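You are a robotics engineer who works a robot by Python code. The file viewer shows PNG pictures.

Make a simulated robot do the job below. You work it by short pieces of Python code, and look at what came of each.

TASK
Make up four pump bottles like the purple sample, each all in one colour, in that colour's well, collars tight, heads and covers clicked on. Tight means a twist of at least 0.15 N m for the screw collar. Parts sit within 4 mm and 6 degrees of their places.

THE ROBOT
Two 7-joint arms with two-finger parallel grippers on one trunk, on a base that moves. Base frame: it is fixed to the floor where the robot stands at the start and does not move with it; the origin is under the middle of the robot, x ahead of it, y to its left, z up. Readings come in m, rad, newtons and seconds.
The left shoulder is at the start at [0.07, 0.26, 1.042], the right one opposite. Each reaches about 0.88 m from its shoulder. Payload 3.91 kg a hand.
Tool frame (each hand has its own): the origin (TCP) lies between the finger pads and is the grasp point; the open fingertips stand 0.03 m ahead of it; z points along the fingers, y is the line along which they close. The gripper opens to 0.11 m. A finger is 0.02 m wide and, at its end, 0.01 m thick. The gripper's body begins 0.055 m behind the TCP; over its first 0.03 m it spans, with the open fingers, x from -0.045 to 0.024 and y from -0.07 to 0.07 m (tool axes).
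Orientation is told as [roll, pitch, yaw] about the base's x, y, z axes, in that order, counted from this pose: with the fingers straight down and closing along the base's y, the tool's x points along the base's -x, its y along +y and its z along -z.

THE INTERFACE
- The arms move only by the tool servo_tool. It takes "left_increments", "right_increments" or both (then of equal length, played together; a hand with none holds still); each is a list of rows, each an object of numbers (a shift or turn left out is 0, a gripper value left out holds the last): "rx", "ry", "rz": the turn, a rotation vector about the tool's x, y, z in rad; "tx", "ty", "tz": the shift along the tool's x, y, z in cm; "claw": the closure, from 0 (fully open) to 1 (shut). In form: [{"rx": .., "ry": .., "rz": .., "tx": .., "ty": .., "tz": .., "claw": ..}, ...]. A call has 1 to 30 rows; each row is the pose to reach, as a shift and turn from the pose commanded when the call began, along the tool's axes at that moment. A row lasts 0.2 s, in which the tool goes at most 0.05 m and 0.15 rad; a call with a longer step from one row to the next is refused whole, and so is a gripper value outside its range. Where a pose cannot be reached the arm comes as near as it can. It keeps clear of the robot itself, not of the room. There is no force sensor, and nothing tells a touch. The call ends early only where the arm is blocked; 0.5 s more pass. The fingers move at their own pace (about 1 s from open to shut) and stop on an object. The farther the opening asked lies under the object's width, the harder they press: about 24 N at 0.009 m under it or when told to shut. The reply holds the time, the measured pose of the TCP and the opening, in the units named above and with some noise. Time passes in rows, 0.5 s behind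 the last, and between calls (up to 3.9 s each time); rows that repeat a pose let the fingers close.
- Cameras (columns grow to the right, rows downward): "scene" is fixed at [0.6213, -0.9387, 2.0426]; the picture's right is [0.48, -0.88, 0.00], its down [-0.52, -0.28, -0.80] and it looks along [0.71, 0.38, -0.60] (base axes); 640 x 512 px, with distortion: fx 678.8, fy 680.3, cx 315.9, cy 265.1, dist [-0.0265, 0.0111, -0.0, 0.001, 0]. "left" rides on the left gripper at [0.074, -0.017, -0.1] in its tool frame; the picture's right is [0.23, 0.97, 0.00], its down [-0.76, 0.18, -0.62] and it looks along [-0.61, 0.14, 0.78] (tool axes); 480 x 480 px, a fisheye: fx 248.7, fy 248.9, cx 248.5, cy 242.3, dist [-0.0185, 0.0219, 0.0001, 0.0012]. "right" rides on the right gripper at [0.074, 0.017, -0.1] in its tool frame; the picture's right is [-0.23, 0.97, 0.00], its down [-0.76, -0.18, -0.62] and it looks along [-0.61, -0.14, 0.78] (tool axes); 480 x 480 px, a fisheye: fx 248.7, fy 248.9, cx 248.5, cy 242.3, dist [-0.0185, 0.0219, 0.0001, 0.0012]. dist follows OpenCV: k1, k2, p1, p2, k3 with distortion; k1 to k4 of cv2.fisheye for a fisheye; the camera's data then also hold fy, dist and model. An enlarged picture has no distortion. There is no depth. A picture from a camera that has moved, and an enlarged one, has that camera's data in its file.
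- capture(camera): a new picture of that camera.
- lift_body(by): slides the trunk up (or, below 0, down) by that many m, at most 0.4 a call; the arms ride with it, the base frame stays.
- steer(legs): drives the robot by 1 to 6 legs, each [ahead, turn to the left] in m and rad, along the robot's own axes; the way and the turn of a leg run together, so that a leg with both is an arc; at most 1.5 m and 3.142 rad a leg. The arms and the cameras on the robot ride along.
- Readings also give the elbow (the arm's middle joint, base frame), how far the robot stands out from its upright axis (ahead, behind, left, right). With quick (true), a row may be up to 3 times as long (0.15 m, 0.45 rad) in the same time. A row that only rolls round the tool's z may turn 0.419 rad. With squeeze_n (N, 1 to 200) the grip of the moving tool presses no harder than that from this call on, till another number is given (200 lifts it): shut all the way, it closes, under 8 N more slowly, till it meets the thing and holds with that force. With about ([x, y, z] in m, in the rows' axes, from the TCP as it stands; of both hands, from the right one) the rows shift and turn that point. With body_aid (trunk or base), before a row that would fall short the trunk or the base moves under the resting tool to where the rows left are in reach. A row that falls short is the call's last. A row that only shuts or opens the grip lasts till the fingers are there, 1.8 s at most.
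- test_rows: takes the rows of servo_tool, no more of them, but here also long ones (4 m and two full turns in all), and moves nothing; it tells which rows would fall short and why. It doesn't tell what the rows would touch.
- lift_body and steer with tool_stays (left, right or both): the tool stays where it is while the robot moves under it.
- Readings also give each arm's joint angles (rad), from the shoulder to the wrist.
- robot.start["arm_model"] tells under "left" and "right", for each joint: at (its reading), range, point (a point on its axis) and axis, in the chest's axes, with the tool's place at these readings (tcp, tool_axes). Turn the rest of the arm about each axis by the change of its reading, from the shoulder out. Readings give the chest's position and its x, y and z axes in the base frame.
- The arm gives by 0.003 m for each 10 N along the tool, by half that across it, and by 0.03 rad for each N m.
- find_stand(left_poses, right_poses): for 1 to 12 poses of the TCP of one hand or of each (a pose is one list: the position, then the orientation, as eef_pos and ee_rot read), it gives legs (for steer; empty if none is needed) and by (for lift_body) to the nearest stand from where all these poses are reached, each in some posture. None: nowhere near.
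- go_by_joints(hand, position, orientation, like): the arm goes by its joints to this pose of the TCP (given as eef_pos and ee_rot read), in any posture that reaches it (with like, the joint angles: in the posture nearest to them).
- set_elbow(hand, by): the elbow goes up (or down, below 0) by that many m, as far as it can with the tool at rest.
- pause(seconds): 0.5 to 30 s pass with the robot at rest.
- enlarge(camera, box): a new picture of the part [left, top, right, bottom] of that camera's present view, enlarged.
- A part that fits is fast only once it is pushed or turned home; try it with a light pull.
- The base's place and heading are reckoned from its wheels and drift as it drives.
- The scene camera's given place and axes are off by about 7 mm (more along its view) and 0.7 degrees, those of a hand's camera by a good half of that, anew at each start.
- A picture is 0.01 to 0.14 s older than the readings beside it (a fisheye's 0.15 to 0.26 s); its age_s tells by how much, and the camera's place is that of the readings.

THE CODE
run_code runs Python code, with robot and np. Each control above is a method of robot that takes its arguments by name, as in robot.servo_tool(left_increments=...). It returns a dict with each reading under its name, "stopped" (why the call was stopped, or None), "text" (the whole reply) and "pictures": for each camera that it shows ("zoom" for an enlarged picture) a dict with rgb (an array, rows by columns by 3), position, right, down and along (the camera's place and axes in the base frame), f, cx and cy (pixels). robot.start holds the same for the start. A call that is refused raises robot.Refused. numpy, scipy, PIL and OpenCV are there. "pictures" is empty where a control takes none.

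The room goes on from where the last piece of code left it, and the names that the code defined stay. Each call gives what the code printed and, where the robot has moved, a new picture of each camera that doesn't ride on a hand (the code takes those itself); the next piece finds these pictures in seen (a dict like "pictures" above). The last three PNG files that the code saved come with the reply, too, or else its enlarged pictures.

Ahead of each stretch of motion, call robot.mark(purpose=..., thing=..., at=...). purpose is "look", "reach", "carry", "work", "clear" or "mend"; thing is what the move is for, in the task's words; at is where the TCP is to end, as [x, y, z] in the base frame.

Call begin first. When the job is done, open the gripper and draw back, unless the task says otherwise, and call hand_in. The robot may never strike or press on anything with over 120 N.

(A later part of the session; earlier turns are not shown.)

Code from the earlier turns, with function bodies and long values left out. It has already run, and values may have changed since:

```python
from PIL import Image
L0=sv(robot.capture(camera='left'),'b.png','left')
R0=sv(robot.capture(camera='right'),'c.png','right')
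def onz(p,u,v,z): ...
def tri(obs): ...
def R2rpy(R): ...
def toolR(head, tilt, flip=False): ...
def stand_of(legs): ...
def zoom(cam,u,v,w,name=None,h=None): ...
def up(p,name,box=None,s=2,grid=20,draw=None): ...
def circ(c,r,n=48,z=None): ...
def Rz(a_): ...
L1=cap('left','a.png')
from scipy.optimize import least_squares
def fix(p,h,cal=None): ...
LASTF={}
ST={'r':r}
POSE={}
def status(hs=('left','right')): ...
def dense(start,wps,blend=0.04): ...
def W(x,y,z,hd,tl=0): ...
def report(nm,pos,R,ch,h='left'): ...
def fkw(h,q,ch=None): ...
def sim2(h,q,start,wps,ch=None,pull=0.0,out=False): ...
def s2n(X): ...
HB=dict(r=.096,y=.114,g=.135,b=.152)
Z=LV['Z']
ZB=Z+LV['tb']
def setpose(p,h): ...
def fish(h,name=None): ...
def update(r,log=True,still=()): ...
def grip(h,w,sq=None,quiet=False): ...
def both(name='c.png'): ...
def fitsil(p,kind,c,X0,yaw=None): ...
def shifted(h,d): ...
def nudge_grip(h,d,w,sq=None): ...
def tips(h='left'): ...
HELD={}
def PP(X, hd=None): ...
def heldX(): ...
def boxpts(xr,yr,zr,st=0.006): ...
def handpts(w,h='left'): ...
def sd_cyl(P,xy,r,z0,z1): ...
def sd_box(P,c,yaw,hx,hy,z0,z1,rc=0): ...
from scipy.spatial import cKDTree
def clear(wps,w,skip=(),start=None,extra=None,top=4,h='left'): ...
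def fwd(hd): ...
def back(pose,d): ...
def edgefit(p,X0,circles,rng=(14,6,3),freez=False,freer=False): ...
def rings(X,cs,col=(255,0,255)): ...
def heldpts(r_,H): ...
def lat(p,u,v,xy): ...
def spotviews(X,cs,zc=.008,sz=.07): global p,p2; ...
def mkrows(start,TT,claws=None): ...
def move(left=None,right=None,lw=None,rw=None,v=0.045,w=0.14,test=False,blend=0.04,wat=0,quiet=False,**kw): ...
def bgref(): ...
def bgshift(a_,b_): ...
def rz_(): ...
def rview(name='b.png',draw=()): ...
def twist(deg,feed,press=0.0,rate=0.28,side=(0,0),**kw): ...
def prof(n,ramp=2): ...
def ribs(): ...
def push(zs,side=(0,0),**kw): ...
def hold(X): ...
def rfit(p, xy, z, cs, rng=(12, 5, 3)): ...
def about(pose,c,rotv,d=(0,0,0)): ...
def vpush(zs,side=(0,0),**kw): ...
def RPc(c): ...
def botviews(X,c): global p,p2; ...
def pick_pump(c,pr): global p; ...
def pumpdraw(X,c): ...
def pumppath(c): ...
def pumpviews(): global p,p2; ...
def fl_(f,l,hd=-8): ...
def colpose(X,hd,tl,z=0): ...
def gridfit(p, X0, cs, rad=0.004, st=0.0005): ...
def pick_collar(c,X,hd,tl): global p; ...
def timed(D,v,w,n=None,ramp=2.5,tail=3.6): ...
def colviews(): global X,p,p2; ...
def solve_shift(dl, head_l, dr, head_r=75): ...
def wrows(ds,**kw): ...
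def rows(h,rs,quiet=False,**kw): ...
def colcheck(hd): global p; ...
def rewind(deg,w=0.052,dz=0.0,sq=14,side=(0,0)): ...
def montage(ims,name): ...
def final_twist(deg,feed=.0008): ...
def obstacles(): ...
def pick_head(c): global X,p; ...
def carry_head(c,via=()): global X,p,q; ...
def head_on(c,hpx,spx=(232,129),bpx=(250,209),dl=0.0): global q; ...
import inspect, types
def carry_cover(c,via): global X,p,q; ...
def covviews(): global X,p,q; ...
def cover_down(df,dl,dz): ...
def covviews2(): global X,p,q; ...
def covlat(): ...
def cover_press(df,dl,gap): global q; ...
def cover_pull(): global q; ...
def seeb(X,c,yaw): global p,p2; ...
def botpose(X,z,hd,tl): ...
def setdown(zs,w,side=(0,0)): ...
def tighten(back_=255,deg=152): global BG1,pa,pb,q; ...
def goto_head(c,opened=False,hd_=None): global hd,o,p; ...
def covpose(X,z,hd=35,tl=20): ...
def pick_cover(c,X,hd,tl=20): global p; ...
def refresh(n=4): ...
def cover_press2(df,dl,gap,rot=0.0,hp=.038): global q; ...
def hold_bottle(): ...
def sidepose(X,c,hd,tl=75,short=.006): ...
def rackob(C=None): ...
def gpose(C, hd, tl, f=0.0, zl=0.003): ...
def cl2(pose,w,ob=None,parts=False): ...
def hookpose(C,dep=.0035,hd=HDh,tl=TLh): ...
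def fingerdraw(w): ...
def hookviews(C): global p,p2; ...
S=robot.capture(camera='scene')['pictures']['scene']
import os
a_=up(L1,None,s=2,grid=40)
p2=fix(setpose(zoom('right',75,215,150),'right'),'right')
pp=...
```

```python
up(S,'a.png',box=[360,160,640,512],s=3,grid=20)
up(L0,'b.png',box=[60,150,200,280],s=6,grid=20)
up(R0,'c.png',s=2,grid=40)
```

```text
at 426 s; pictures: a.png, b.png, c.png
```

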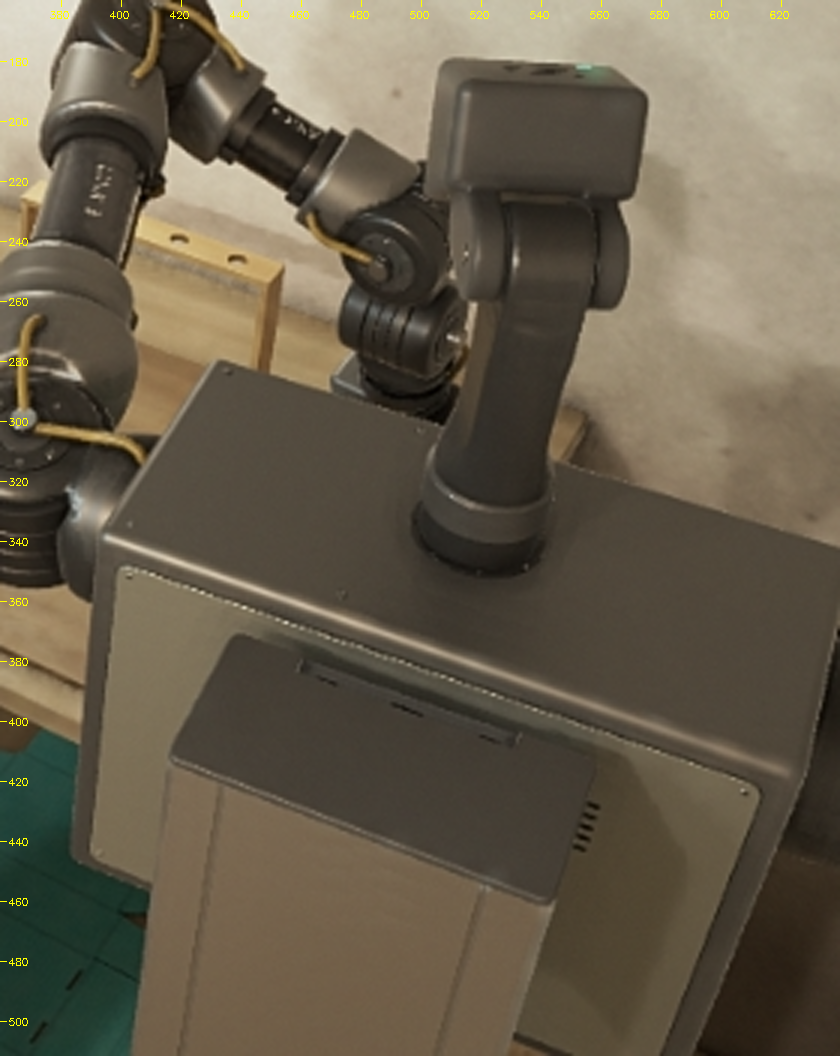

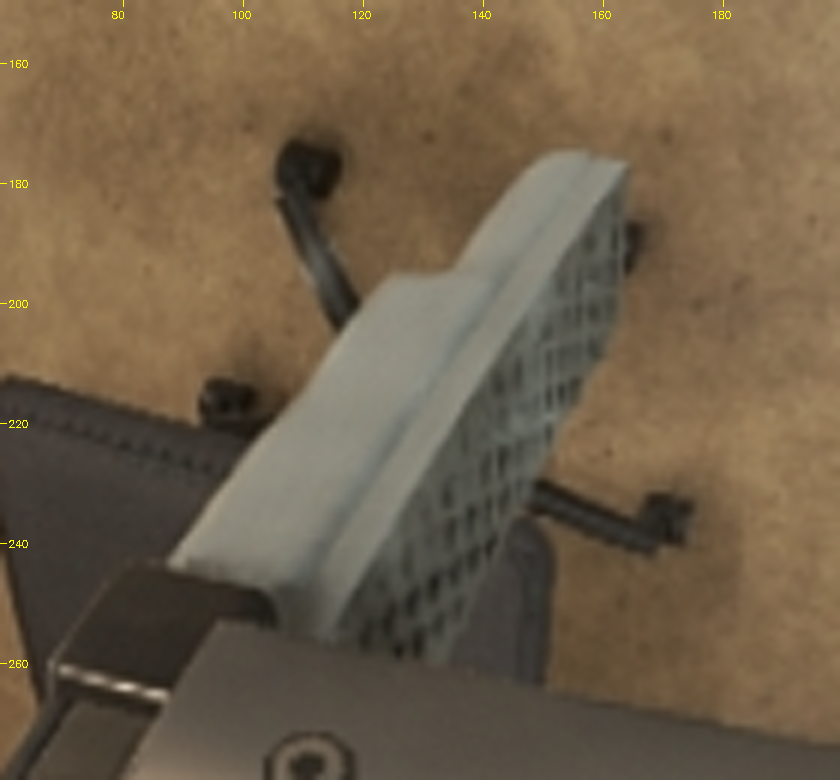

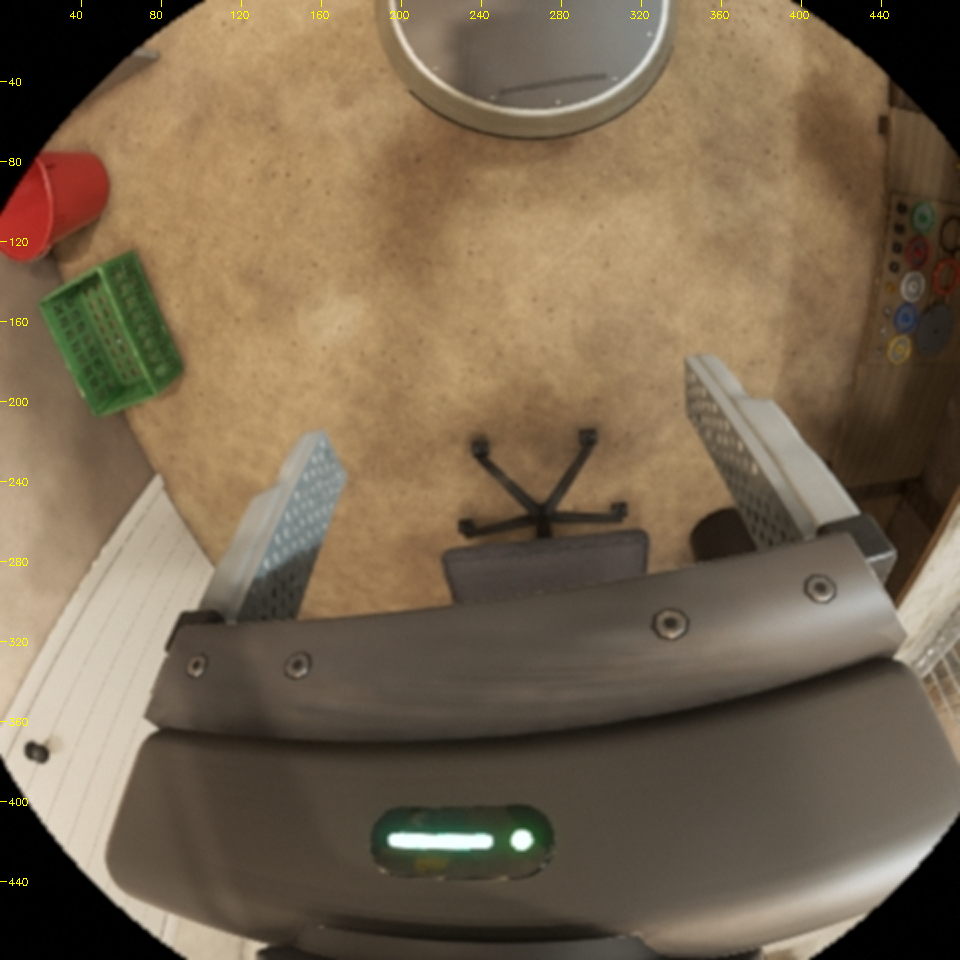

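```python
B0=np.array([1.4359-.028,-.834-.0115])  # the base as the scene camera would place it
for z in(1.28,1.32,1.36,1.40):
    print('col',z,[(onz(S,u,v,z)[:2]-B0).round(3).tolist() for u,v in[(415,413),(545,462),(438,370),(559,411)]])
    print('chest',z,[(onz(S,u,v,z)[:2]-B0).round(3).tolist() for u,v in[(394,337),(626,417),(432,279)]])
print('wheels R0',[onz(R0,u,v,.025)[:2].round(3).tolist() for u,v in[(239.5,223),(293.5,218),(309,255),(233,263)]])
print('wheels L0',[onz(L0,u,v,.025)[:2].round(3).tolist() for u,v in[(111,178),(163,190),(171,236),(98,216)]])
print('seat',tri([(R0,221,276),(L0,60,213)]),tri([(R0,323,267),(L0,150,238)]))
print('bin',[onz(R0,u,v,0)[:2].round(3).tolist() for u,v in[(362,254),(345,268)]],[onz(S,u,v,0)[:2].round(3).tolist() for u,v in[(120,507),(92,495),(159,470)]])
print('base',[onz(R0,u,v,.03)[:2].round(3).tolist() for u,v in[(265,69),(205,47),(330,40)]])
```

```text
col 1.28 [[-0.132, 0.098], [-0.128, -0.091], [-0.033, 0.099], [-0.028, -0.087]]
chest 1.28 [[0.004, 0.189], [0.007, -0.176], [0.182, 0.19]]
col 1.32 [[-0.166, 0.088], [-0.163, -0.091], [-0.072, 0.089], [-0.068, -0.087]]
chest 1.32 [[-0.037, 0.174], [-0.035, -0.172], [0.131, 0.175]]
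col 1.36 [[-0.2, 0.078], [-0.198, -0.091], [-0.112, 0.079], [-0.107, -0.088]]
chest 1.36 [[-0.079, 0.159], [-0.076, -0.167], [0.08, 0.16]]
col 1.4 [[-0.235, 0.068], [-0.232, -0.091], [-0.152, 0.068], [-0.147, -0.088]]
chest 1.4 [[-0.12, 0.145], [-0.118, -0.163], [0.029, 0.145]]
wheels R0 [[1.045, -0.345], [1.079, -0.041], [1.38, 0.026], [1.335, -0.463]]
wheels L0 [[1.058, -0.341], [1.083, -0.03], [1.381, 0.03], [1.332, -0.458]]
seat (array([ 1.0604, -0.4267,  0.4024]), [0.0022, 0.0022]) (array([1.0761, 0.0332, 0.4355]), [0.0046, 0.0046])
bin [[1.489, 0.407], [1.594, 0.284]] [[1.501, 0.303], [1.491, 0.421], [1.686, 0.283]]
base [[0.273, -0.041], [0.108, -0.267], [0.176, 0.271]]
at 426 s; pictures: none, as the robot has not moved
```

```python
Xb=hold_bottle();HELD['off']=POSE['left'][1].T@(np.r_[Xb[:2],Z+.0024]-POSE['left'][0]);HELD['off'][1]*=.3
bx,by=1.4359,-.834
wl=[PP([Xb[0]+.005,Xb[1]+.03,Z+.035]),PP([1.92,-.63,Z+.10],-5),PP([bx+.45,by+.22,.965],10)]
wr=[back(POSE['right'],.07),W(1.90,-.88,.99,95,62),W(1.84,-.95,1.09,140,25),W(bx+.37,by-.14,1.13,180,0)]
move(left=wl,right=wr,test=True)
qR,e,Q=sim2('right',np.array(ST['r']['right_joint angles']),POSE['right'],wr,out=True);print(fkw('right',qR)[2].round(3))
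qL,e=sim2('left',np.array(ST['r']['left_joint angles']),POSE['left'],wl);print(fkw('left',qL)[2].round(3))
for hC in(-55,-65,-75):
    chC=(1.135,0.325,1.232,np.radians(hC));print('heading',hC)
    report('green in',*covpose(np.array([2.096,.296,Z+.006+HB['g']+.003]),.02,5.7,20),chC);report('green over',*covpose(np.array([2.096,.296,Z+.06+HB['g']+.003]),.02,5.7,20),chC)
    for nm,X_,c_,hd_ in [('y',[1.915,-.168,ZB],'y',-45),('b',[1.85,-.036,Z],'b',-45),('well r',[2.112,.127,Z+.006],'r',5.7),('well b',[2.088,.38,Z+.006],'b',5.7)]: report(nm,*sidepose(X_,c_,hd_,70),chC)
```

```text
[-0.064   0.      0.1757] -14.84 20.24
left 23 rows; sim [ 2.2928  0.5531 -1.8476  2.3365 -1.3578  0.1878  0.3468] 7.175585329904468e-05
right 23 rows; sim [ 2.2094  0.4033 -1.7279  2.328  -1.2239  0.4904 -2.7483] 9.115965157267179e-05
every row is in reach
[[ 1.504 -1.021  1.233]
 [ 1.504 -1.094  1.233]
 [ 1.588 -1.138  1.295]
 [ 1.796 -1.214  1.443]
 [ 1.772 -0.988  1.388]
 [ 1.806 -0.974  1.32 ]
 [ 1.806 -0.974  1.265]]
[[ 1.505 -0.646  1.233]
 [ 1.505 -0.573  1.233]
 [ 1.577 -0.514  1.297]
 [ 1.764 -0.4    1.45 ]
 [ 1.781 -0.627  1.396]
 [ 1.82  -0.626  1.329]
 [ 1.839 -0.622  1.278]]
heading -55
green in     sw(j2<90) (-77.0, 63.0) sw(j2>90) None best [1.7  0.64 2.09 0.5  0.96 0.5  1.25] m0.46 sw-18
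green over   sw(j2<90) (-176.0, 175.0) sw(j2>90) (-13.0, 6.0) best [ 1.23  0.86  0.13  0.53 -0.98 -1.51 -1.93] m0.48 sw138
y            sw(j2<90) (-166.0, 169.0) sw(j2>90) None best [ 1.21  0.41 -1.83  0.72  0.08 -0.48 -1.29] m0.69 sw76
b            sw(j2<90) (-165.0, 170.0) sw(j2>90) None best [ 1.05  0.86 -1.61  1.59  0.3  -0.88 -1.69] m0.92 sw86
well r NONE
well b       sw(j2<90) (-171.0, 162.0) sw(j2>90) None best [ 0.08  1.09 -0.24  1.36  0.24 -0.92 -1.85] m1.09 sw103
heading -65
green in     sw(j2<90) (-180.0, 176.0) sw(j2>90) (-18.0, 29.0) best [1.81 0.76 1.98 0.8  0.91 0.36 1.05] m0.55 sw-36
green over   sw(j2<90) (-179.0, 180.0) sw(j2>90) None best [1.99 0.74 2.   0.87 0.83 0.51 0.92] m0.57 sw-29
y            sw(j2<90) (-170.0, 170.0) sw(j2>90) None best [ 1.04  0.75 -1.51  1.04  0.16 -0.61 -1.54] m1.01 sw87
b            sw(j2<90) (-161.0, 167.0) sw(j2>90) None best [ 1.04  1.11 -1.74  1.73  0.46 -0.93 -1.65] m0.78 sw76
well r       sw(j2<90) (-180.0, 175.0) sw(j2>90) None best [ 0.88  0.91 -1.29  0.74 -0.02 -0.94 -1.18] m0.71 sw81
well b       sw(j2<90) (-169.0, 167.0) sw(j2>90) (7.0, 49.0) best [ 0.72  1.58 -1.55  1.44 -0.   -0.95 -0.8 ] m0.99 sw48
heading -75
green in     sw(j2<90) (-180.0, 179.0) sw(j2>90) (-30.0, 54.0) best [-0.43  1.86 -0.4   0.94 -0.78  0.39 -0.47] m0.69 sw25
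green over   sw(j2<90) (-74.0, 69.0) sw(j2>90) (-39.0, 60.0) best [2.2  0.93 1.85 0.97 0.74 0.5  0.74] m0.71 sw-27
y            sw(j2<90) (-167.0, 170.0) sw(j2>90) None best [ 0.68  0.98 -1.04  1.24  0.21 -0.65 -1.74] m1.21 sw95
b            sw(j2<90) (-154.0, 178.0) sw(j2>90) None best [ 1.    1.33 -1.86  1.84  0.65 -0.95 -1.65] m0.68 sw65
well r       sw(j2<90) (-158.0, 179.0) sw(j2>90) None best [ 0.51  1.15 -0.94  0.93 -0.01 -0.98 -1.15] m0.89 sw78
well b       sw(j2<90) (-167.0, 169.0) sw(j2>90) (-14.0, 142.0) best [ 0.34  1.72 -1.56  1.45  0.04 -0.91 -0.42] m0.84 sw23
at 426 s; pictures: scene
```

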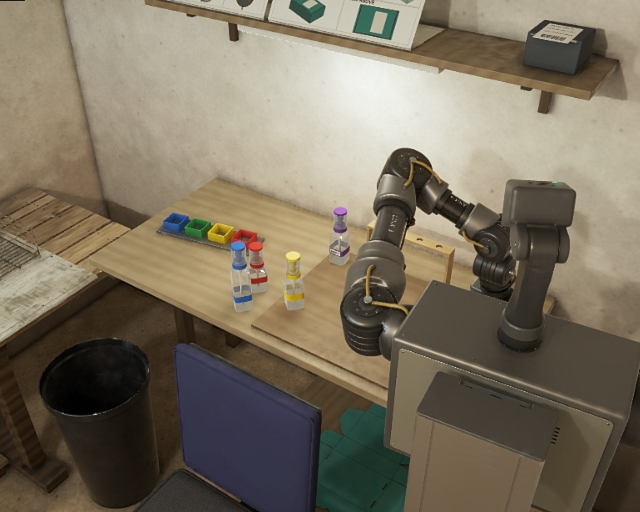

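```python
Dl=dense(POSE['left'],wl);Dr=dense(POSE['right'],wr);n_=23;Tl=timed(Dl,.045,.14,n_);Tr=timed(Dr,.045,.14,n_)
Hl=np.r_[handpts(.04),heldpts(.03,.19)];Hr=handpts(.11,'right')
dd=[round(1e3*cKDTree(Hr@Rr.T+xr).query(Hl@Rl.T+xl)[0].min()) for (xl,Rl),(xr,Rr) in zip(Tl,Tr)];print(dd)
print(clear(wl,.04,('other','table'),extra=heldpts(.03,.19)),clear(wr,.11,('other',),h='right'));assert min(dd)>12
robot.mark(purpose='carry',thing='green pump bottle',at=list(wl[-1][0]))
grip('right',.085,quiet=True)
move(left=wl,right=wr,rw=.11,v=.04)
print({k_:ST['r'][k_] for k_ in('stands out','robot x, y, heading','chest position')});fish('left');fish('right');both()
```

```text
[25, 27, 55, 75, 95, 115, 132, 143, 152, 163, 170, 177, 184, 191, 195, 197, 197, 199, 203, 207, 209, 209, 209]
[('board', 83), ('bar', 206), ('post-1', 206), ('wall', 325)] [('table', 53), ('board', 139), ('post-1', 223), ('bar', 230)]
left n 23 err mm [ 1.7  0.8 -0.1] deg [-0.11  0.13 -0.45]
right n 23 err mm [0.  1.9 1.7] deg [-0.09  0.3   0.01]
left [ 1.8868 -0.6133  1.1507] head/tilt/lean 9.55 20.09 0.08 w 0.0385 q [2.38, 0.52, -2.0, 2.32, -1.22, 0.18, 0.32] elb [1.75, -0.41, 1.47]
right [ 1.8059 -0.9721  1.1317] head/tilt/lean -179.99 0.3 -0.09 w 0.1099 q [2.2, 0.4, -1.72, 2.32, -1.24, 0.5, -2.75] elb [1.8, -1.21, 1.44]
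{'stands out': [0.506, 0.284, 0.5, 0.449], 'robot x, y, heading': [1.4359, -0.834, -0.001], 'chest position': [1.4346, -0.833, 1.2327]}
at 432 s; pictures: scene, c.png
```

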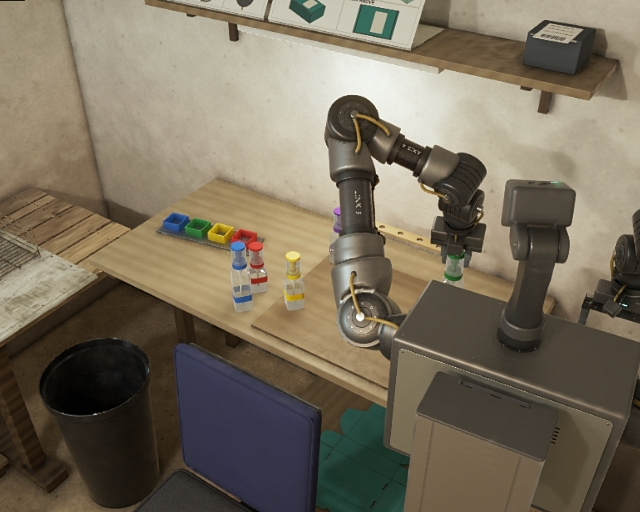

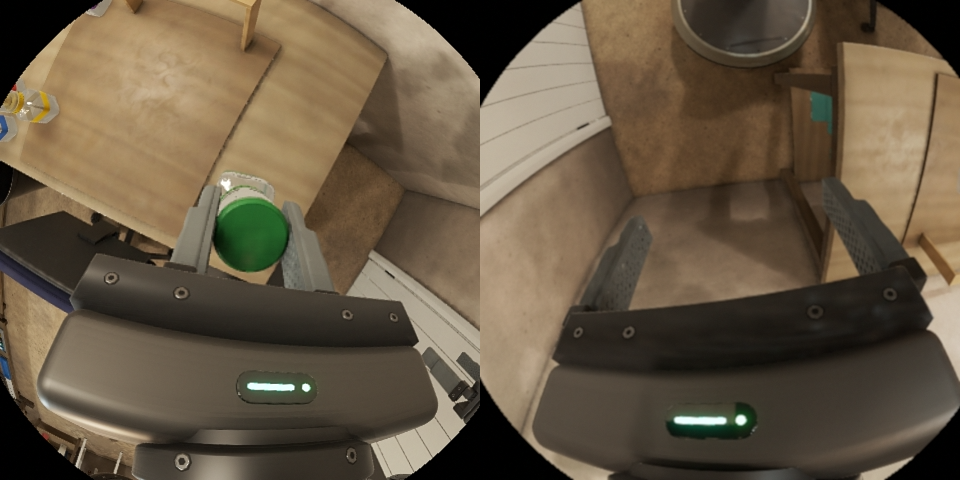

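```python
print('wheel now',onz(LASTF['right'],388,27,.025))
print('crate floor',[onz(R0,u,v,0)[:2].round(3).tolist() for u,v in[(92,185),(68,125)]],'crate top',[onz(R0,u,v,.25)[:2].round(3).tolist() for u,v in[(75,197),(50,133)]])
ROOM={'w1':((1.062,-.343),.03),'w2':((1.091,-.035),.03),'w3':((1.39,.028),.03),'w4':((1.345,-.46),.03),'bin':((1.64,.385),.157),'foot':((1.45,.58),.01),'leg':((1.76,-.74),.03)}
def path(legs,s0=None,n=40):
    x,y,th=s0 if s0 is not None else ST['r']['robot x, y, heading'];out=[(x,y,th)]
    for d,t in legs:
        for i in range(n): x+=d/n*np.cos(th+t/n/2);y+=d/n*np.sin(th+t/n/2);th+=t/n;out.append((x,y,th))
    return np.array(out)
def pathcheck(legs,s0=None,sh=(0,0)):
    P=path(legs,s0);print('end',P[-1,:2].round(3),np.degrees(P[-1,2]).round(1));Q=P[:,:2]-sh
    print({k_:int(1e3*(np.linalg.norm(Q-c_,axis=1).min()-r_-.285)) for k_,(c_,r_) in ROOM.items()})
    cr=onz(R0,92,185,0)[:2];print('crate',int(1e3*(np.linalg.norm(Q-cr,axis=1).min()-.285)))
    col=np.concatenate([Q+np.c_[a_*np.cos(P[:,2])-b_*np.sin(P[:,2]),a_*np.sin(P[:,2])+b_*np.cos(P[:,2])] for a_,b_ in[(-.16,.09),(-.16,-.09),(-.04,.09),(-.04,-.09)]])
    print('column to side table',int(1e3*(.565-(col[:,0]-1.13)*.115-col[:,1]).min()))
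legs1=[[-.775,0.0],[0,1.572],[.62,0]];legs2=[[.09,0],[.70,-1.571],[.03,0],[0,-1.27]]
pathcheck(legs1);pathcheck(legs1+legs2)
```

```text
wheel now [ 1.546  -0.2478  0.025 ]
crate floor [[0.574, -1.143], [0.183, -1.114]] crate top [[0.537, -1.071], [0.19, -1.027]]
end [ 0.661 -0.213] 90.0
{'w1': 86, 'w2': 150, 'w3': 453, 'w4': 58, 'bin': 705, 'foot': 823, 'leg': 22}
crate 36
column to side table 861
end [1.136 0.322] -72.8
{'w1': 86, 'w2': 41, 'w3': 73, 'w4': 58, 'bin': 65, 'foot': 110, 'leg': 22}
crate 36
column to side table 57
at 432 s; pictures: none, as the robot has not moved
```

```python
legs1=[[-.15,0.0],[-.635,-.3],[0,1.872],[.42,0]]
pathcheck(legs1);P_=path(legs1);print('crate top',np.linalg.norm(P_[:,:2]-[.537,-1.071],axis=1).min()-.285)
e_=P_[-1];robot.mark(purpose='carry',thing='green pump bottle',at=[e_[0]-.22,e_[1]+.45,1.15])
r=robot.steer(legs=legs1);update(r);print(r['stopped'],r['robot x, y, heading']);status();both()
```

```text
end [ 0.66  -0.319] 90.0
{'w1': 86, 'w2': 200, 'w3': 492, 'w4': 58, 'bin': 764, 'foot': 901, 'leg': 22}
crate 127
column to side table 967
crate top 0.06951160796509082
None [0.6655, -0.3275, 1.547]
left [0.4615 0.1278 1.1516] head/tilt/lean 97.91 20.21 0.11 w 0.0385 q [2.38, 0.52, -2.0, 2.32, -1.23, 0.18, 0.32] elb [0.25, -0.01, 1.47]
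right [0.8161 0.0378 1.132 ] head/tilt/lean -91.55 0.05 -0.03 w 0.1099 q [2.2, 0.4, -1.71, 2.32, -1.24, 0.5, -2.75] elb [1.06, 0.03, 1.44]
at 473 s; pictures: scene, c.png
```

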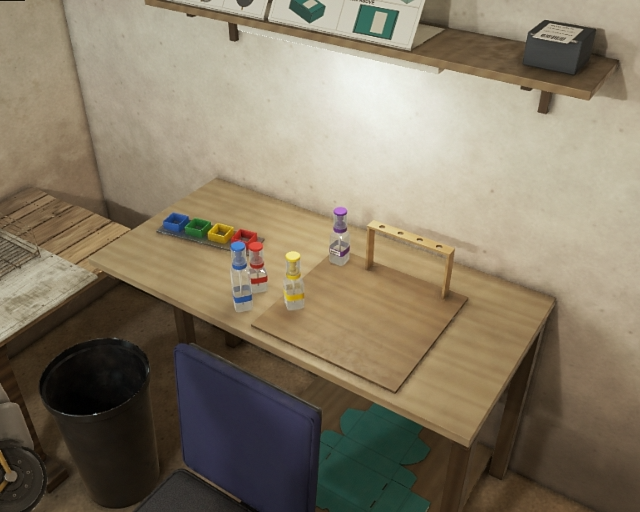

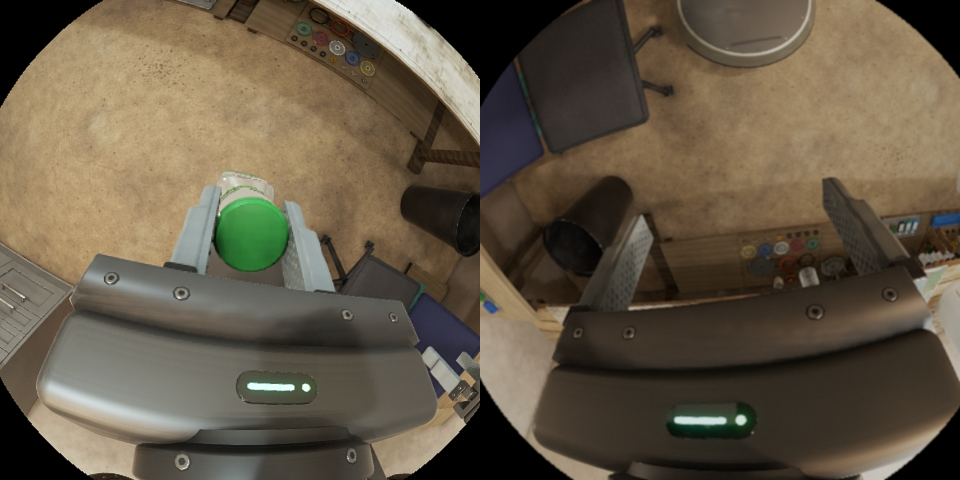

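```python
fr,fl=LASTF['right'],LASTF['left']
up(fr,'a.png',box=[0,0,260,330],s=3,grid=20);up(fl,'b.png',box=[280,0,480,320],s=3,grid=20)
print('right: w1',onz(fr,176,31,.025),'w2',onz(fr,189,91,.025));print('left: w2',onz(fl,326,240,.025),'w3',onz(fl,371,245,.025))
```

```text
right: w1 [ 1.0532 -0.3545  0.025 ] w2 [ 1.0848 -0.0494  0.025 ]
left: w2 [ 1.0899 -0.0466  0.025 ] w3 [1.399  0.0242 0.025 ]
at 473 s; pictures: a.png, b.png
```

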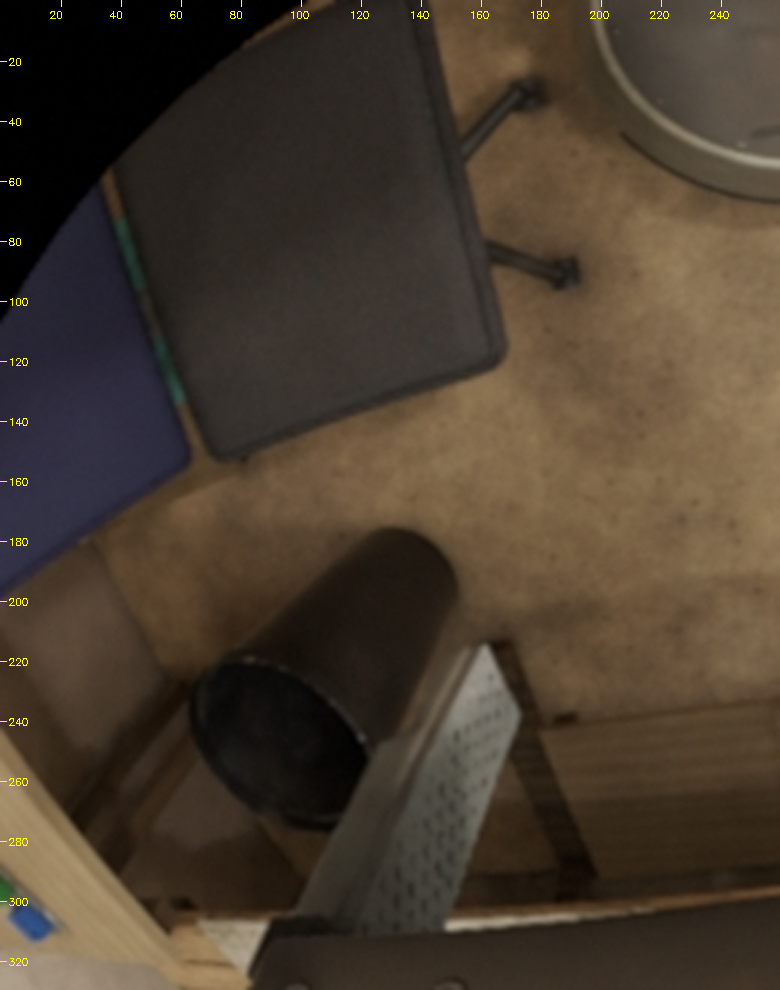

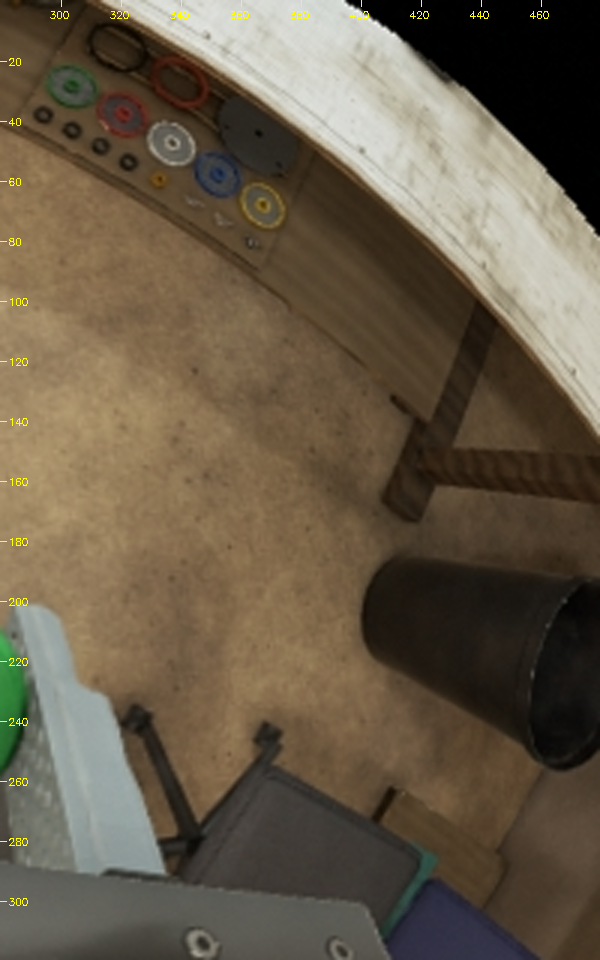

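```python
bp=np.array([onz(fl,u,v,0)[:2] for u,v in[(408,187),(400,200),(403,214)]]+[onz(fr,u,v,0)[:2] for u,v in[(132,175),(146,182),(152,196)]]);print(bp)
s=least_squares(lambda v:np.linalg.norm(bp-v,axis=1)-.135,[1.64,.385]);print('bin',s.x,s.fun)
print('foot',onz(fl,407,166,0),onz(fr,168,213,0),'small foot',onz(fl,410,132,0),onz(fr,188,238,0))
for z in(.72,.74,.76): print(z,[onz(fl,u,v,z)[:2].round(3).tolist() for u,v in[(330,0),(385,50),(440,98),(479,147)]],[onz(fr,u,v,z)[:2].round(3).tolist() for u,v in[(100,306),(200,304),(255,298)]])
ROOM.update(w1=((1.053,-.354),.03),w2=((1.087,-.048),.03),w3=((1.397,.022),.03),bin=(tuple(s.x),.155),foot=((1.44,.575),.01))
th=ST['r']['robot x, y, heading'][2]
legs2=[[.18,0],[.735,-th],[0,-1.27]];pathcheck(legs2)
```

```text
[[1.5184 0.464 ]
 [1.4936 0.3617]
 [1.5634 0.2917]
 [1.5669 0.2685]
 [1.5024 0.3378]
 [1.5071 0.4321]]
bin [1.6312 0.3933] [-0.0018  0.0062 -0.0129  0.0054  0.0053 -0.0049]
foot [1.4509 0.5805 0.    ] [1.4602 0.5685 0.    ] small foot [1.3893 0.7929 0.    ] [1.4125 0.7767 0.    ]
0.72 [[0.518, 0.681], [0.703, 0.621], [0.929, 0.605], [1.175, 0.574]] [[1.568, 0.522], [1.13, 0.572], [0.94, 0.582]]
0.74 [[0.515, 0.662], [0.694, 0.604], [0.911, 0.589], [1.148, 0.559]] [[1.537, 0.5], [1.117, 0.548], [0.934, 0.558]]
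0.76 [[0.512, 0.643], [0.684, 0.588], [0.894, 0.573], [1.122, 0.544]] [[1.507, 0.478], [1.104, 0.524], [0.929, 0.533]]
end [1.145 0.316] -72.8
{'w1': 73, 'w2': 35, 'w3': 72, 'w4': 377, 'bin': 52, 'foot': 97, 'leg': 854}
crate 535
column to side table 62
at 473 s; pictures: none, as the robot has not moved
```

```python
legs2=[[.225,0],[.675,-th],[.028,0],[0,-1.27]];pathcheck(legs2)
e_=path(legs2)[-1];robot.mark(purpose='carry',thing='green pump bottle',at=(np.r_[e_[:2],1.15]+Rz(e_[2])@[.45,.22,0]).tolist())
r=robot.steer(legs=legs2);update(r);print(r['stopped'],r['robot x, y, heading']);status();both()
```

```text
end [1.135 0.323] -72.8
{'w1': 73, 'w2': 53, 'w3': 84, 'w4': 377, 'bin': 61, 'foot': 100, 'leg': 854}
crate 535
column to side table 56
stopped in leg 2: the robot was blocked; the commanded pose is now the measured one [0.9853, 0.2843, 0.232]
left [1.3788 0.6025 1.15  ] head/tilt/lean 22.94 20.0 -0.07 w 0.0385 q [2.38, 0.52, -2.0, 2.32, -1.23, 0.18, 0.32] elb [1.19, 0.77, 1.47]
right [1.3827 0.2364 1.1322] head/tilt/lean -166.63 0.18 -0.02 w 0.1099 q [2.2, 0.4, -1.71, 2.32, -1.24, 0.5, -2.75] elb [1.43, -0.0, 1.44]
STOPPED stopped in leg 2: the robot was blocked; the commanded pose is now the measured one
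at 485 s; pictures: scene, c.png
```

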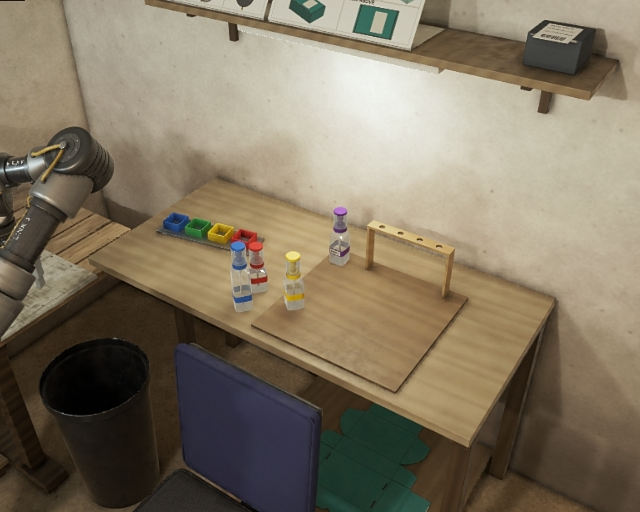

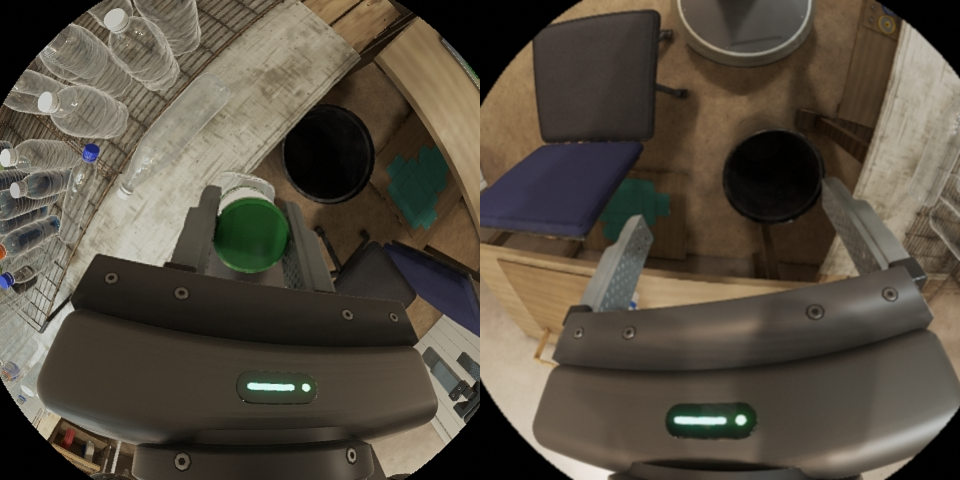

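```python
print(r['text'])
fr,fl=LASTF['right'],LASTF['left']
p2=fix(setpose(zoom('right',215,55,110),'right'),'right');bx,by,th=r['robot x, y, heading']
up(p2,'a.png',s=2,grid=40,draw=[(circ([bx,by,z_],.285),col_) for z_,col_ in[(0,(255,0,255)),(.05,(0,255,255))]]+[(circ([*ROOM[k_][0],.025],.03),(255,255,0)) for k_ in('w2','w3')])
p3=fix(setpose(zoom('right',365,70,140),'right'),'right');up(p3,'b.png',s=2,grid=40,draw=[(circ([bx,by,z_],.285),col_) for z_,col_ in[(0,(255,0,255)),(.05,(0,255,255))]])
up(fl,'c.png',s=2,grid=40)
print(onz(fr,187,35,.025),onz(fr,202,93,.025),onz(fl,319,230,.025),onz(fl,364,232,.025))
```

```text
t: 484.5
left_eef_pos: [1.3802, 0.6014, 1.1487]
left_ee_rot: [-0.001, 0.35, -2.742]
left_width: 0.0385
left_joint angles: [2.384, 0.524, -1.995, 2.321, -1.225, 0.185, 0.319]
left_elbow: [1.1923, 0.7699, 1.4734]
right_eef_pos: [1.3845, 0.2349, 1.1319]
right_ee_rot: [0.001, 0.004, 0.229]
right_width: 0.1099
right_joint angles: [2.203, 0.403, -1.714, 2.32, -1.239, 0.497, -2.751]
right_elbow: [1.429, -0.0024, 1.442]
trunk travel left (down, up): [-0.743, 0.197]
robot x, y, heading: [0.9853, 0.2843, 0.232]
stands out: [0.508, 0.284, 0.499, 0.45]
chest position: [0.9891, 0.2852, 1.2321]
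chest axes: [[0.9728, 0.2318, -0.0014], [-0.2318, 0.9728, 0.0006], [0.0015, -0.0003, 1.0]]
stopped in leg 2: the robot was blocked; the commanded pose is now the measured one
[ 1.0887 -0.0442  0.025 ] [1.38   0.0151 0.025 ] [1.3887 0.0269 0.025 ] [ 1.5466 -0.2236  0.025 ]
at 485 s; pictures: a.png, b.png, c.png
```

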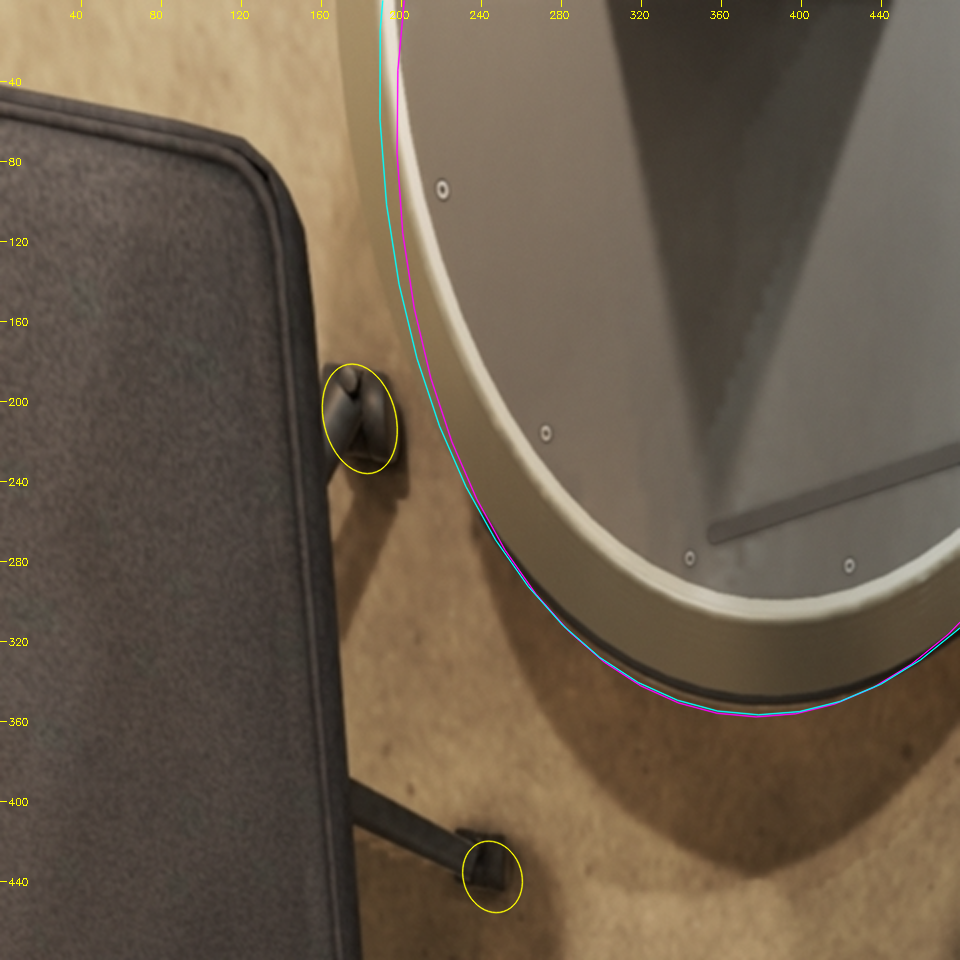

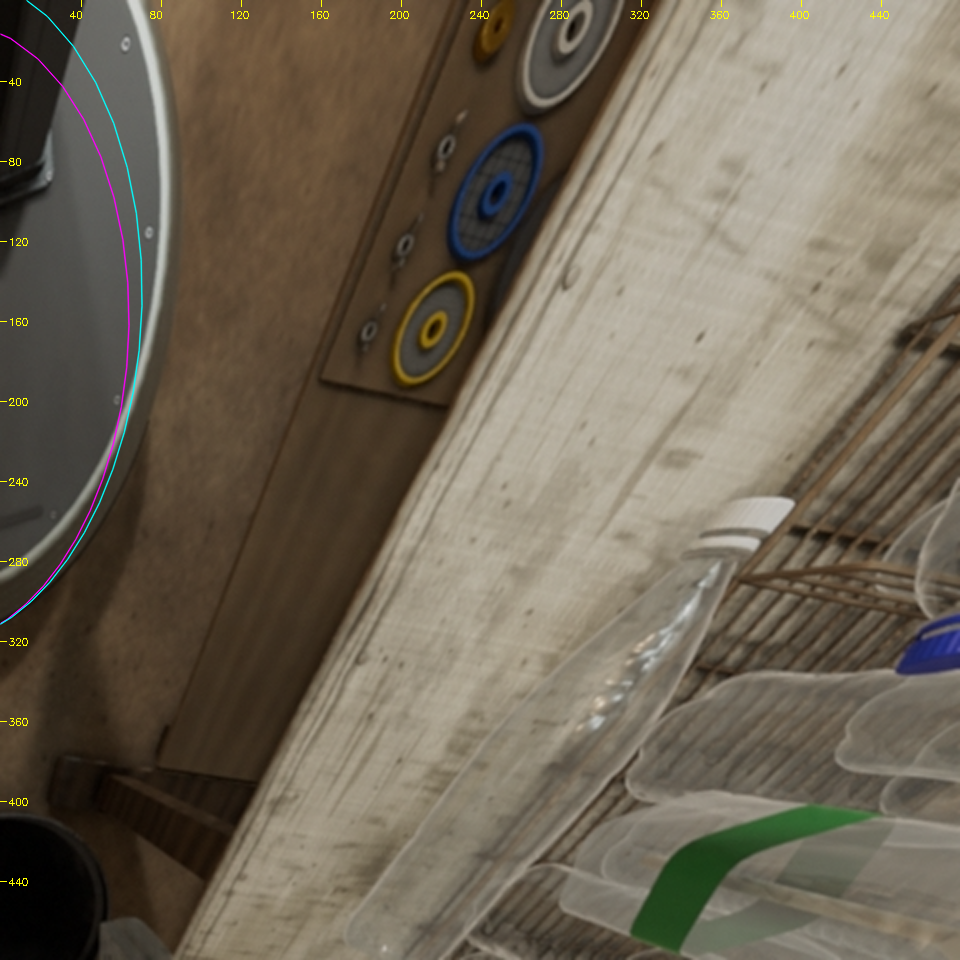

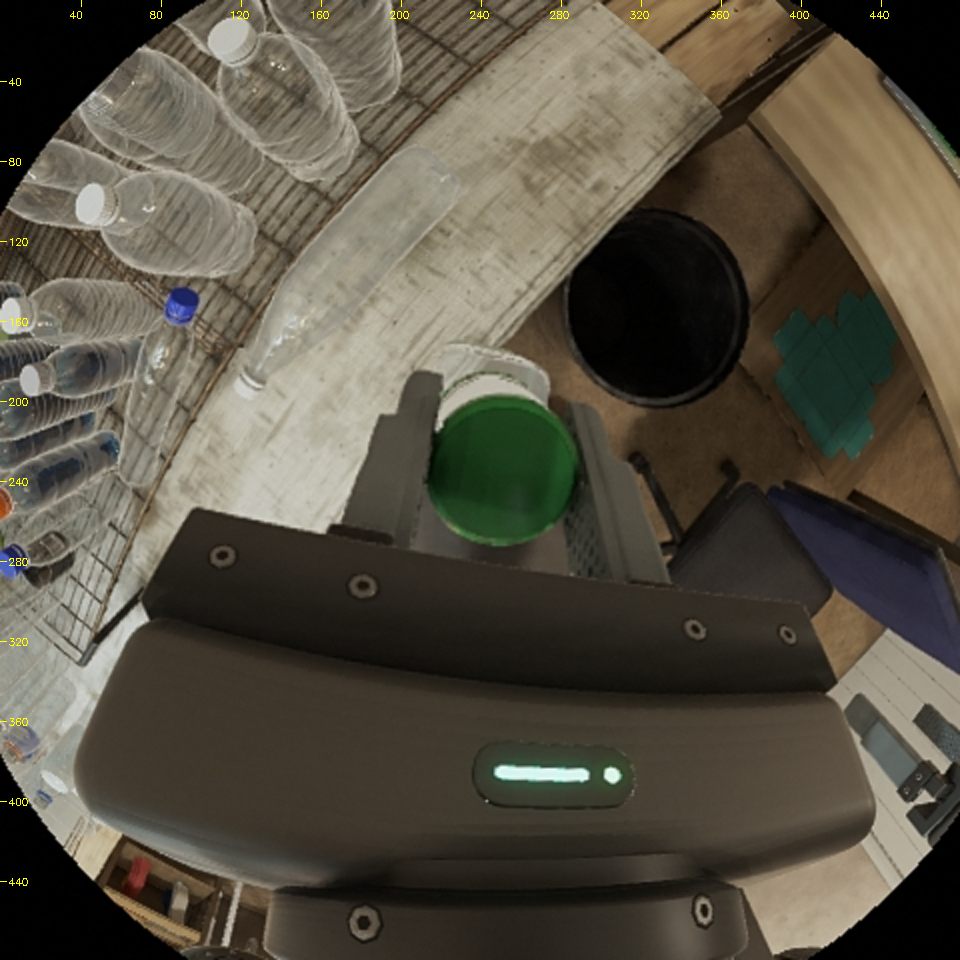

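```python
print('seat corner',tri([(p2,140,88),(R0,321,268),(L0,149,239)]))
ring=[(197,10),(203,120),(240,220),(300,283),(385,305),(440,290)]
ring3=[(80,40),(82,120),(68,195),(35,260),(5,285)]
def fr_(v):
    P=np.array([onz(p2,u,w_,v[0])[:2] for u,w_ in ring]+[onz(p3,u,w_,v[0])[:2] for u,w_ in ring3]);return np.linalg.norm(P-[bx,by],axis=1)-v[1]
s=least_squares(fr_,[.2,.27]);print('base top z, r',s.x,s.fun.round(3))
def stand(pp):
    t=robot.find_stand(left_poses=pp);L_=t.get('legs');print(t['text'].replace('\n',' | '), '->', None if not L_ else (path(L_)[-1]*[1,1,180/np.pi]).round(3))
stand(pp)
for dx in(-.06,-.03,.03,.06): print(dx,end=' ');stand([[p_[0]+dx]+p_[1:] for p_ in pp])
for dy in(-.1,.1,.2): print('dy',dy,end=' ');stand([[p_[0],p_[1]+dy]+p_[2:] for p_ in pp])
```

```text
seat corner (array([1.0825, 0.0261, 0.4337]), [0.001, 0.0049, 0.0049])
base top z, r [0.2509 0.2383] [-0.01   0.006  0.013  0.007 -0.005 -0.008  0.002 -0.001 -0.     0.001 -0.004]
legs: [[0.15, 0.0], [0.0, -1.571]] | by: -0.1 -> [  1.131   0.319 -76.719]
-0.06 legs: [[0.15, 0.0], [0.0, -1.571]] | by: -0.1 -> [  1.131   0.319 -76.719]
-0.03 legs: [[0.15, 0.0], [0.0, -1.571]] | by: -0.1 -> [  1.131   0.319 -76.719]
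0.03 legs: None | by: None -> None
0.06 legs: None | by: None -> None
dy -0.1 legs: [[0.15, 0.0], [0.0, -1.571]] | by: -0.1 -> [  1.131   0.319 -76.719]
dy 0.1 legs: [[0.15, 0.0], [0.0, -1.571]] | by: -0.1 -> [  1.131   0.319 -76.719]
dy 0.2 legs: [[0.15, 0.0], [0.0, -1.571]] | by: -0.1 -> [  1.131   0.319 -76.719]
at 485 s; pictures: scene
```

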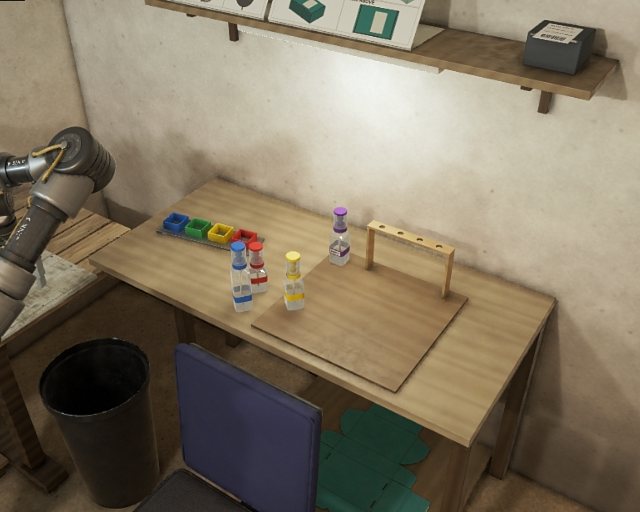

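```python
def probe(x,y,z,hd):
    t=robot.find_stand(left_poses=[np.r_[[x,y,z],R2rpy(toolR(hd,90))].tolist()]);L_=t.get('legs')
    e_=None if L_ is None else (path(L_)[-1] if L_ else np.array(ST['r']['robot x, y, heading']))
    if e_ is None: print((x,y),'None');return
    Q=e_[:2];print((x,y),(e_*[1,1,180/np.pi]).round(3),'by',t.get('by'),{k_:int(1e3*(np.linalg.norm(Q-c_)-r_-.285)) for k_,(c_,r_) in ROOM.items() if k_ in('w1','w2','w3','bin')},'base under table by',int(1e3*(Q[1]+.285-(.555-(Q[0]-1.13)*.11))))
for y in(1.35,1.45,1.5,1.55,1.6,1.65): probe(1.0,y,1.3,90)
for x,y in[(1.1,-.8),(1.1,-.86),(1.1,-.92),(1.5,-.75),(1.6,-.7),(1.9,-.5),(2.0,-.4),(2.2,-.1),(2.25,.1),(2.3,.3)]: probe(x,y,1.25,np.degrees(np.arctan2(y-.3,x-1.1)))
```

```text
code209:6: UserWarning: Gimbal lock detected. Setting third angle to zero since it is not possible to uniquely determine all angles.
  for y in(1.35,1.45,1.5,1.55,1.6,1.65): probe(1.0,y,1.3,90)
(1.0, 1.35) [ 0.968  0.357 13.293] by 0.0 {'w1': 401, 'w2': 107, 'w3': 229, 'bin': 224} base under table by 69
(1.0, 1.45) [ 1.024  0.448 13.293] by 0.0 {'w1': 487, 'w2': 184, 'w3': 250, 'bin': 169} base under table by 165
(1.0, 1.5) [ 0.934  0.503 13.293] by 0.0 {'w1': 550, 'w2': 257, 'w3': 353, 'bin': 266} base under table by 211
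(1.0, 1.55) [ 0.934  0.503 13.293] by 0.0 {'w1': 550, 'w2': 257, 'w3': 353, 'bin': 266} base under table by 211
(1.0, 1.6) [ 0.934  0.503 13.293] by 0.0 {'w1': 550, 'w2': 257, 'w3': 353, 'bin': 266} base under table by 211
(1.0, 1.65) None
code209:7: UserWarning: Gimbal lock detected. Setting third angle to zero since it is not possible to uniquely determine all angles.
  for x,y in[(1.1,-.8),(1.1,-.86),(1.1,-.92),(1.5,-.75),(1.6,-.7),(1.9,-.5),(2.0,-.4),(2.2,-.1),(2.25,.1),(2.3,.3)]: probe(x,y,1.25,np.degrees(np.arctan2(y-.3,x-1.1)))
(1.1, -0.8) [ 0.811 -0.605 13.293] by 0.1 {'w1': 33, 'w2': 306, 'w3': 543, 'bin': 852} base under table by -910
(1.1, -0.86) [ 0.811 -0.605 13.293] by -0.2 {'w1': 33, 'w2': 306, 'w3': 543, 'bin': 852} base under table by -910
(1.1, -0.92) [ 0.827 -0.678 13.293] by 0.1 {'w1': 79, 'w2': 366, 'w3': 587, 'bin': 899} base under table by -981
(1.5, -0.75) [ 0.901 -0.661 13.293] by 0.0 {'w1': 27, 'w2': 325, 'w3': 528, 'bin': 842} base under table by -955
(1.6, -0.7) [ 1.064 -0.699 13.293] by 0.0 {'w1': 30, 'w2': 336, 'w3': 479, 'bin': 790} base under table by -976
(1.9, -0.5) [ 1.244 -0.811 13.293] by 0.0 {'w1': 179, 'w2': 463, 'w3': 531, 'bin': 824} base under table by -1068
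(2.0, -0.4) [ 1.407 -0.849 13.293] by 0.0 {'w1': 293, 'w2': 547, 'w3': 556, 'bin': 822} base under table by -1088
(2.2, -0.1) None
(2.25, 0.1) None
(2.3, 0.3) None
at 485 s; pictures: scene
```

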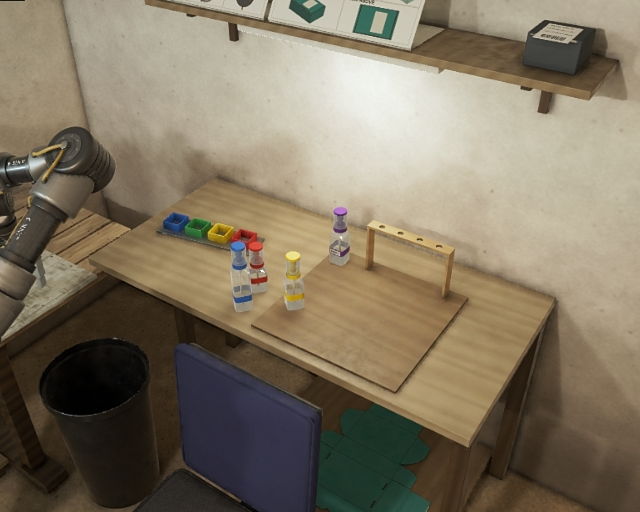

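```python
ROOM['w2']=((1.0887,-.0442),.03);ROOM['w3']=((1.385,.021),.03)
legs3=[[0,.16],[.15,-.17]];pathcheck(legs3)
e_=path(legs3)[-1];robot.mark(purpose='mend',thing='green pump bottle',at=(np.r_[e_[:2],1.15]+Rz(e_[2])@[.45,.22,0]).tolist())
r=robot.steer(legs=legs3);update(r);print(r['stopped'],r['robot x, y, heading']);status();both()
fr=LASTF['right'];bx,by,th=r['robot x, y, heading']
up(fr,'a.png',box=[100,0,480,300],s=2.5,grid=20,draw=[(circ([bx,by,0],.285),(255,0,255))]+[(circ([*ROOM[k_][0],.025],.03),(255,255,0)) for k_ in('w2','w3')]+[(np.array([[x_,.555-(x_-1.13)*.11,.74] for x_ in np.linspace(.9,1.7,12)]),(0,255,255))])
```

```text
end [1.128 0.33 ] 12.7
{'w1': 326, 'w2': 29, 'w3': 86, 'w4': 503, 'bin': 67, 'foot': 101, 'leg': 927}
crate 1200
column to side table 163
None [1.1347, 0.3286, 0.228]
left [1.5258 0.6469 1.1514] head/tilt/lean 22.31 20.17 0.1 w 0.0385 q [2.38, 0.52, -1.99, 2.32, -1.23, 0.18, 0.32] elb [1.35, 0.81, 1.47]
right [1.5265 0.2788 1.1316] head/tilt/lean -167.26 0.04 -0.14 w 0.1099 q [2.2, 0.4, -1.71, 2.32, -1.24, 0.5, -2.75] elb [1.57, 0.04, 1.44]
at 489 s; pictures: scene, c.png, a.png
```

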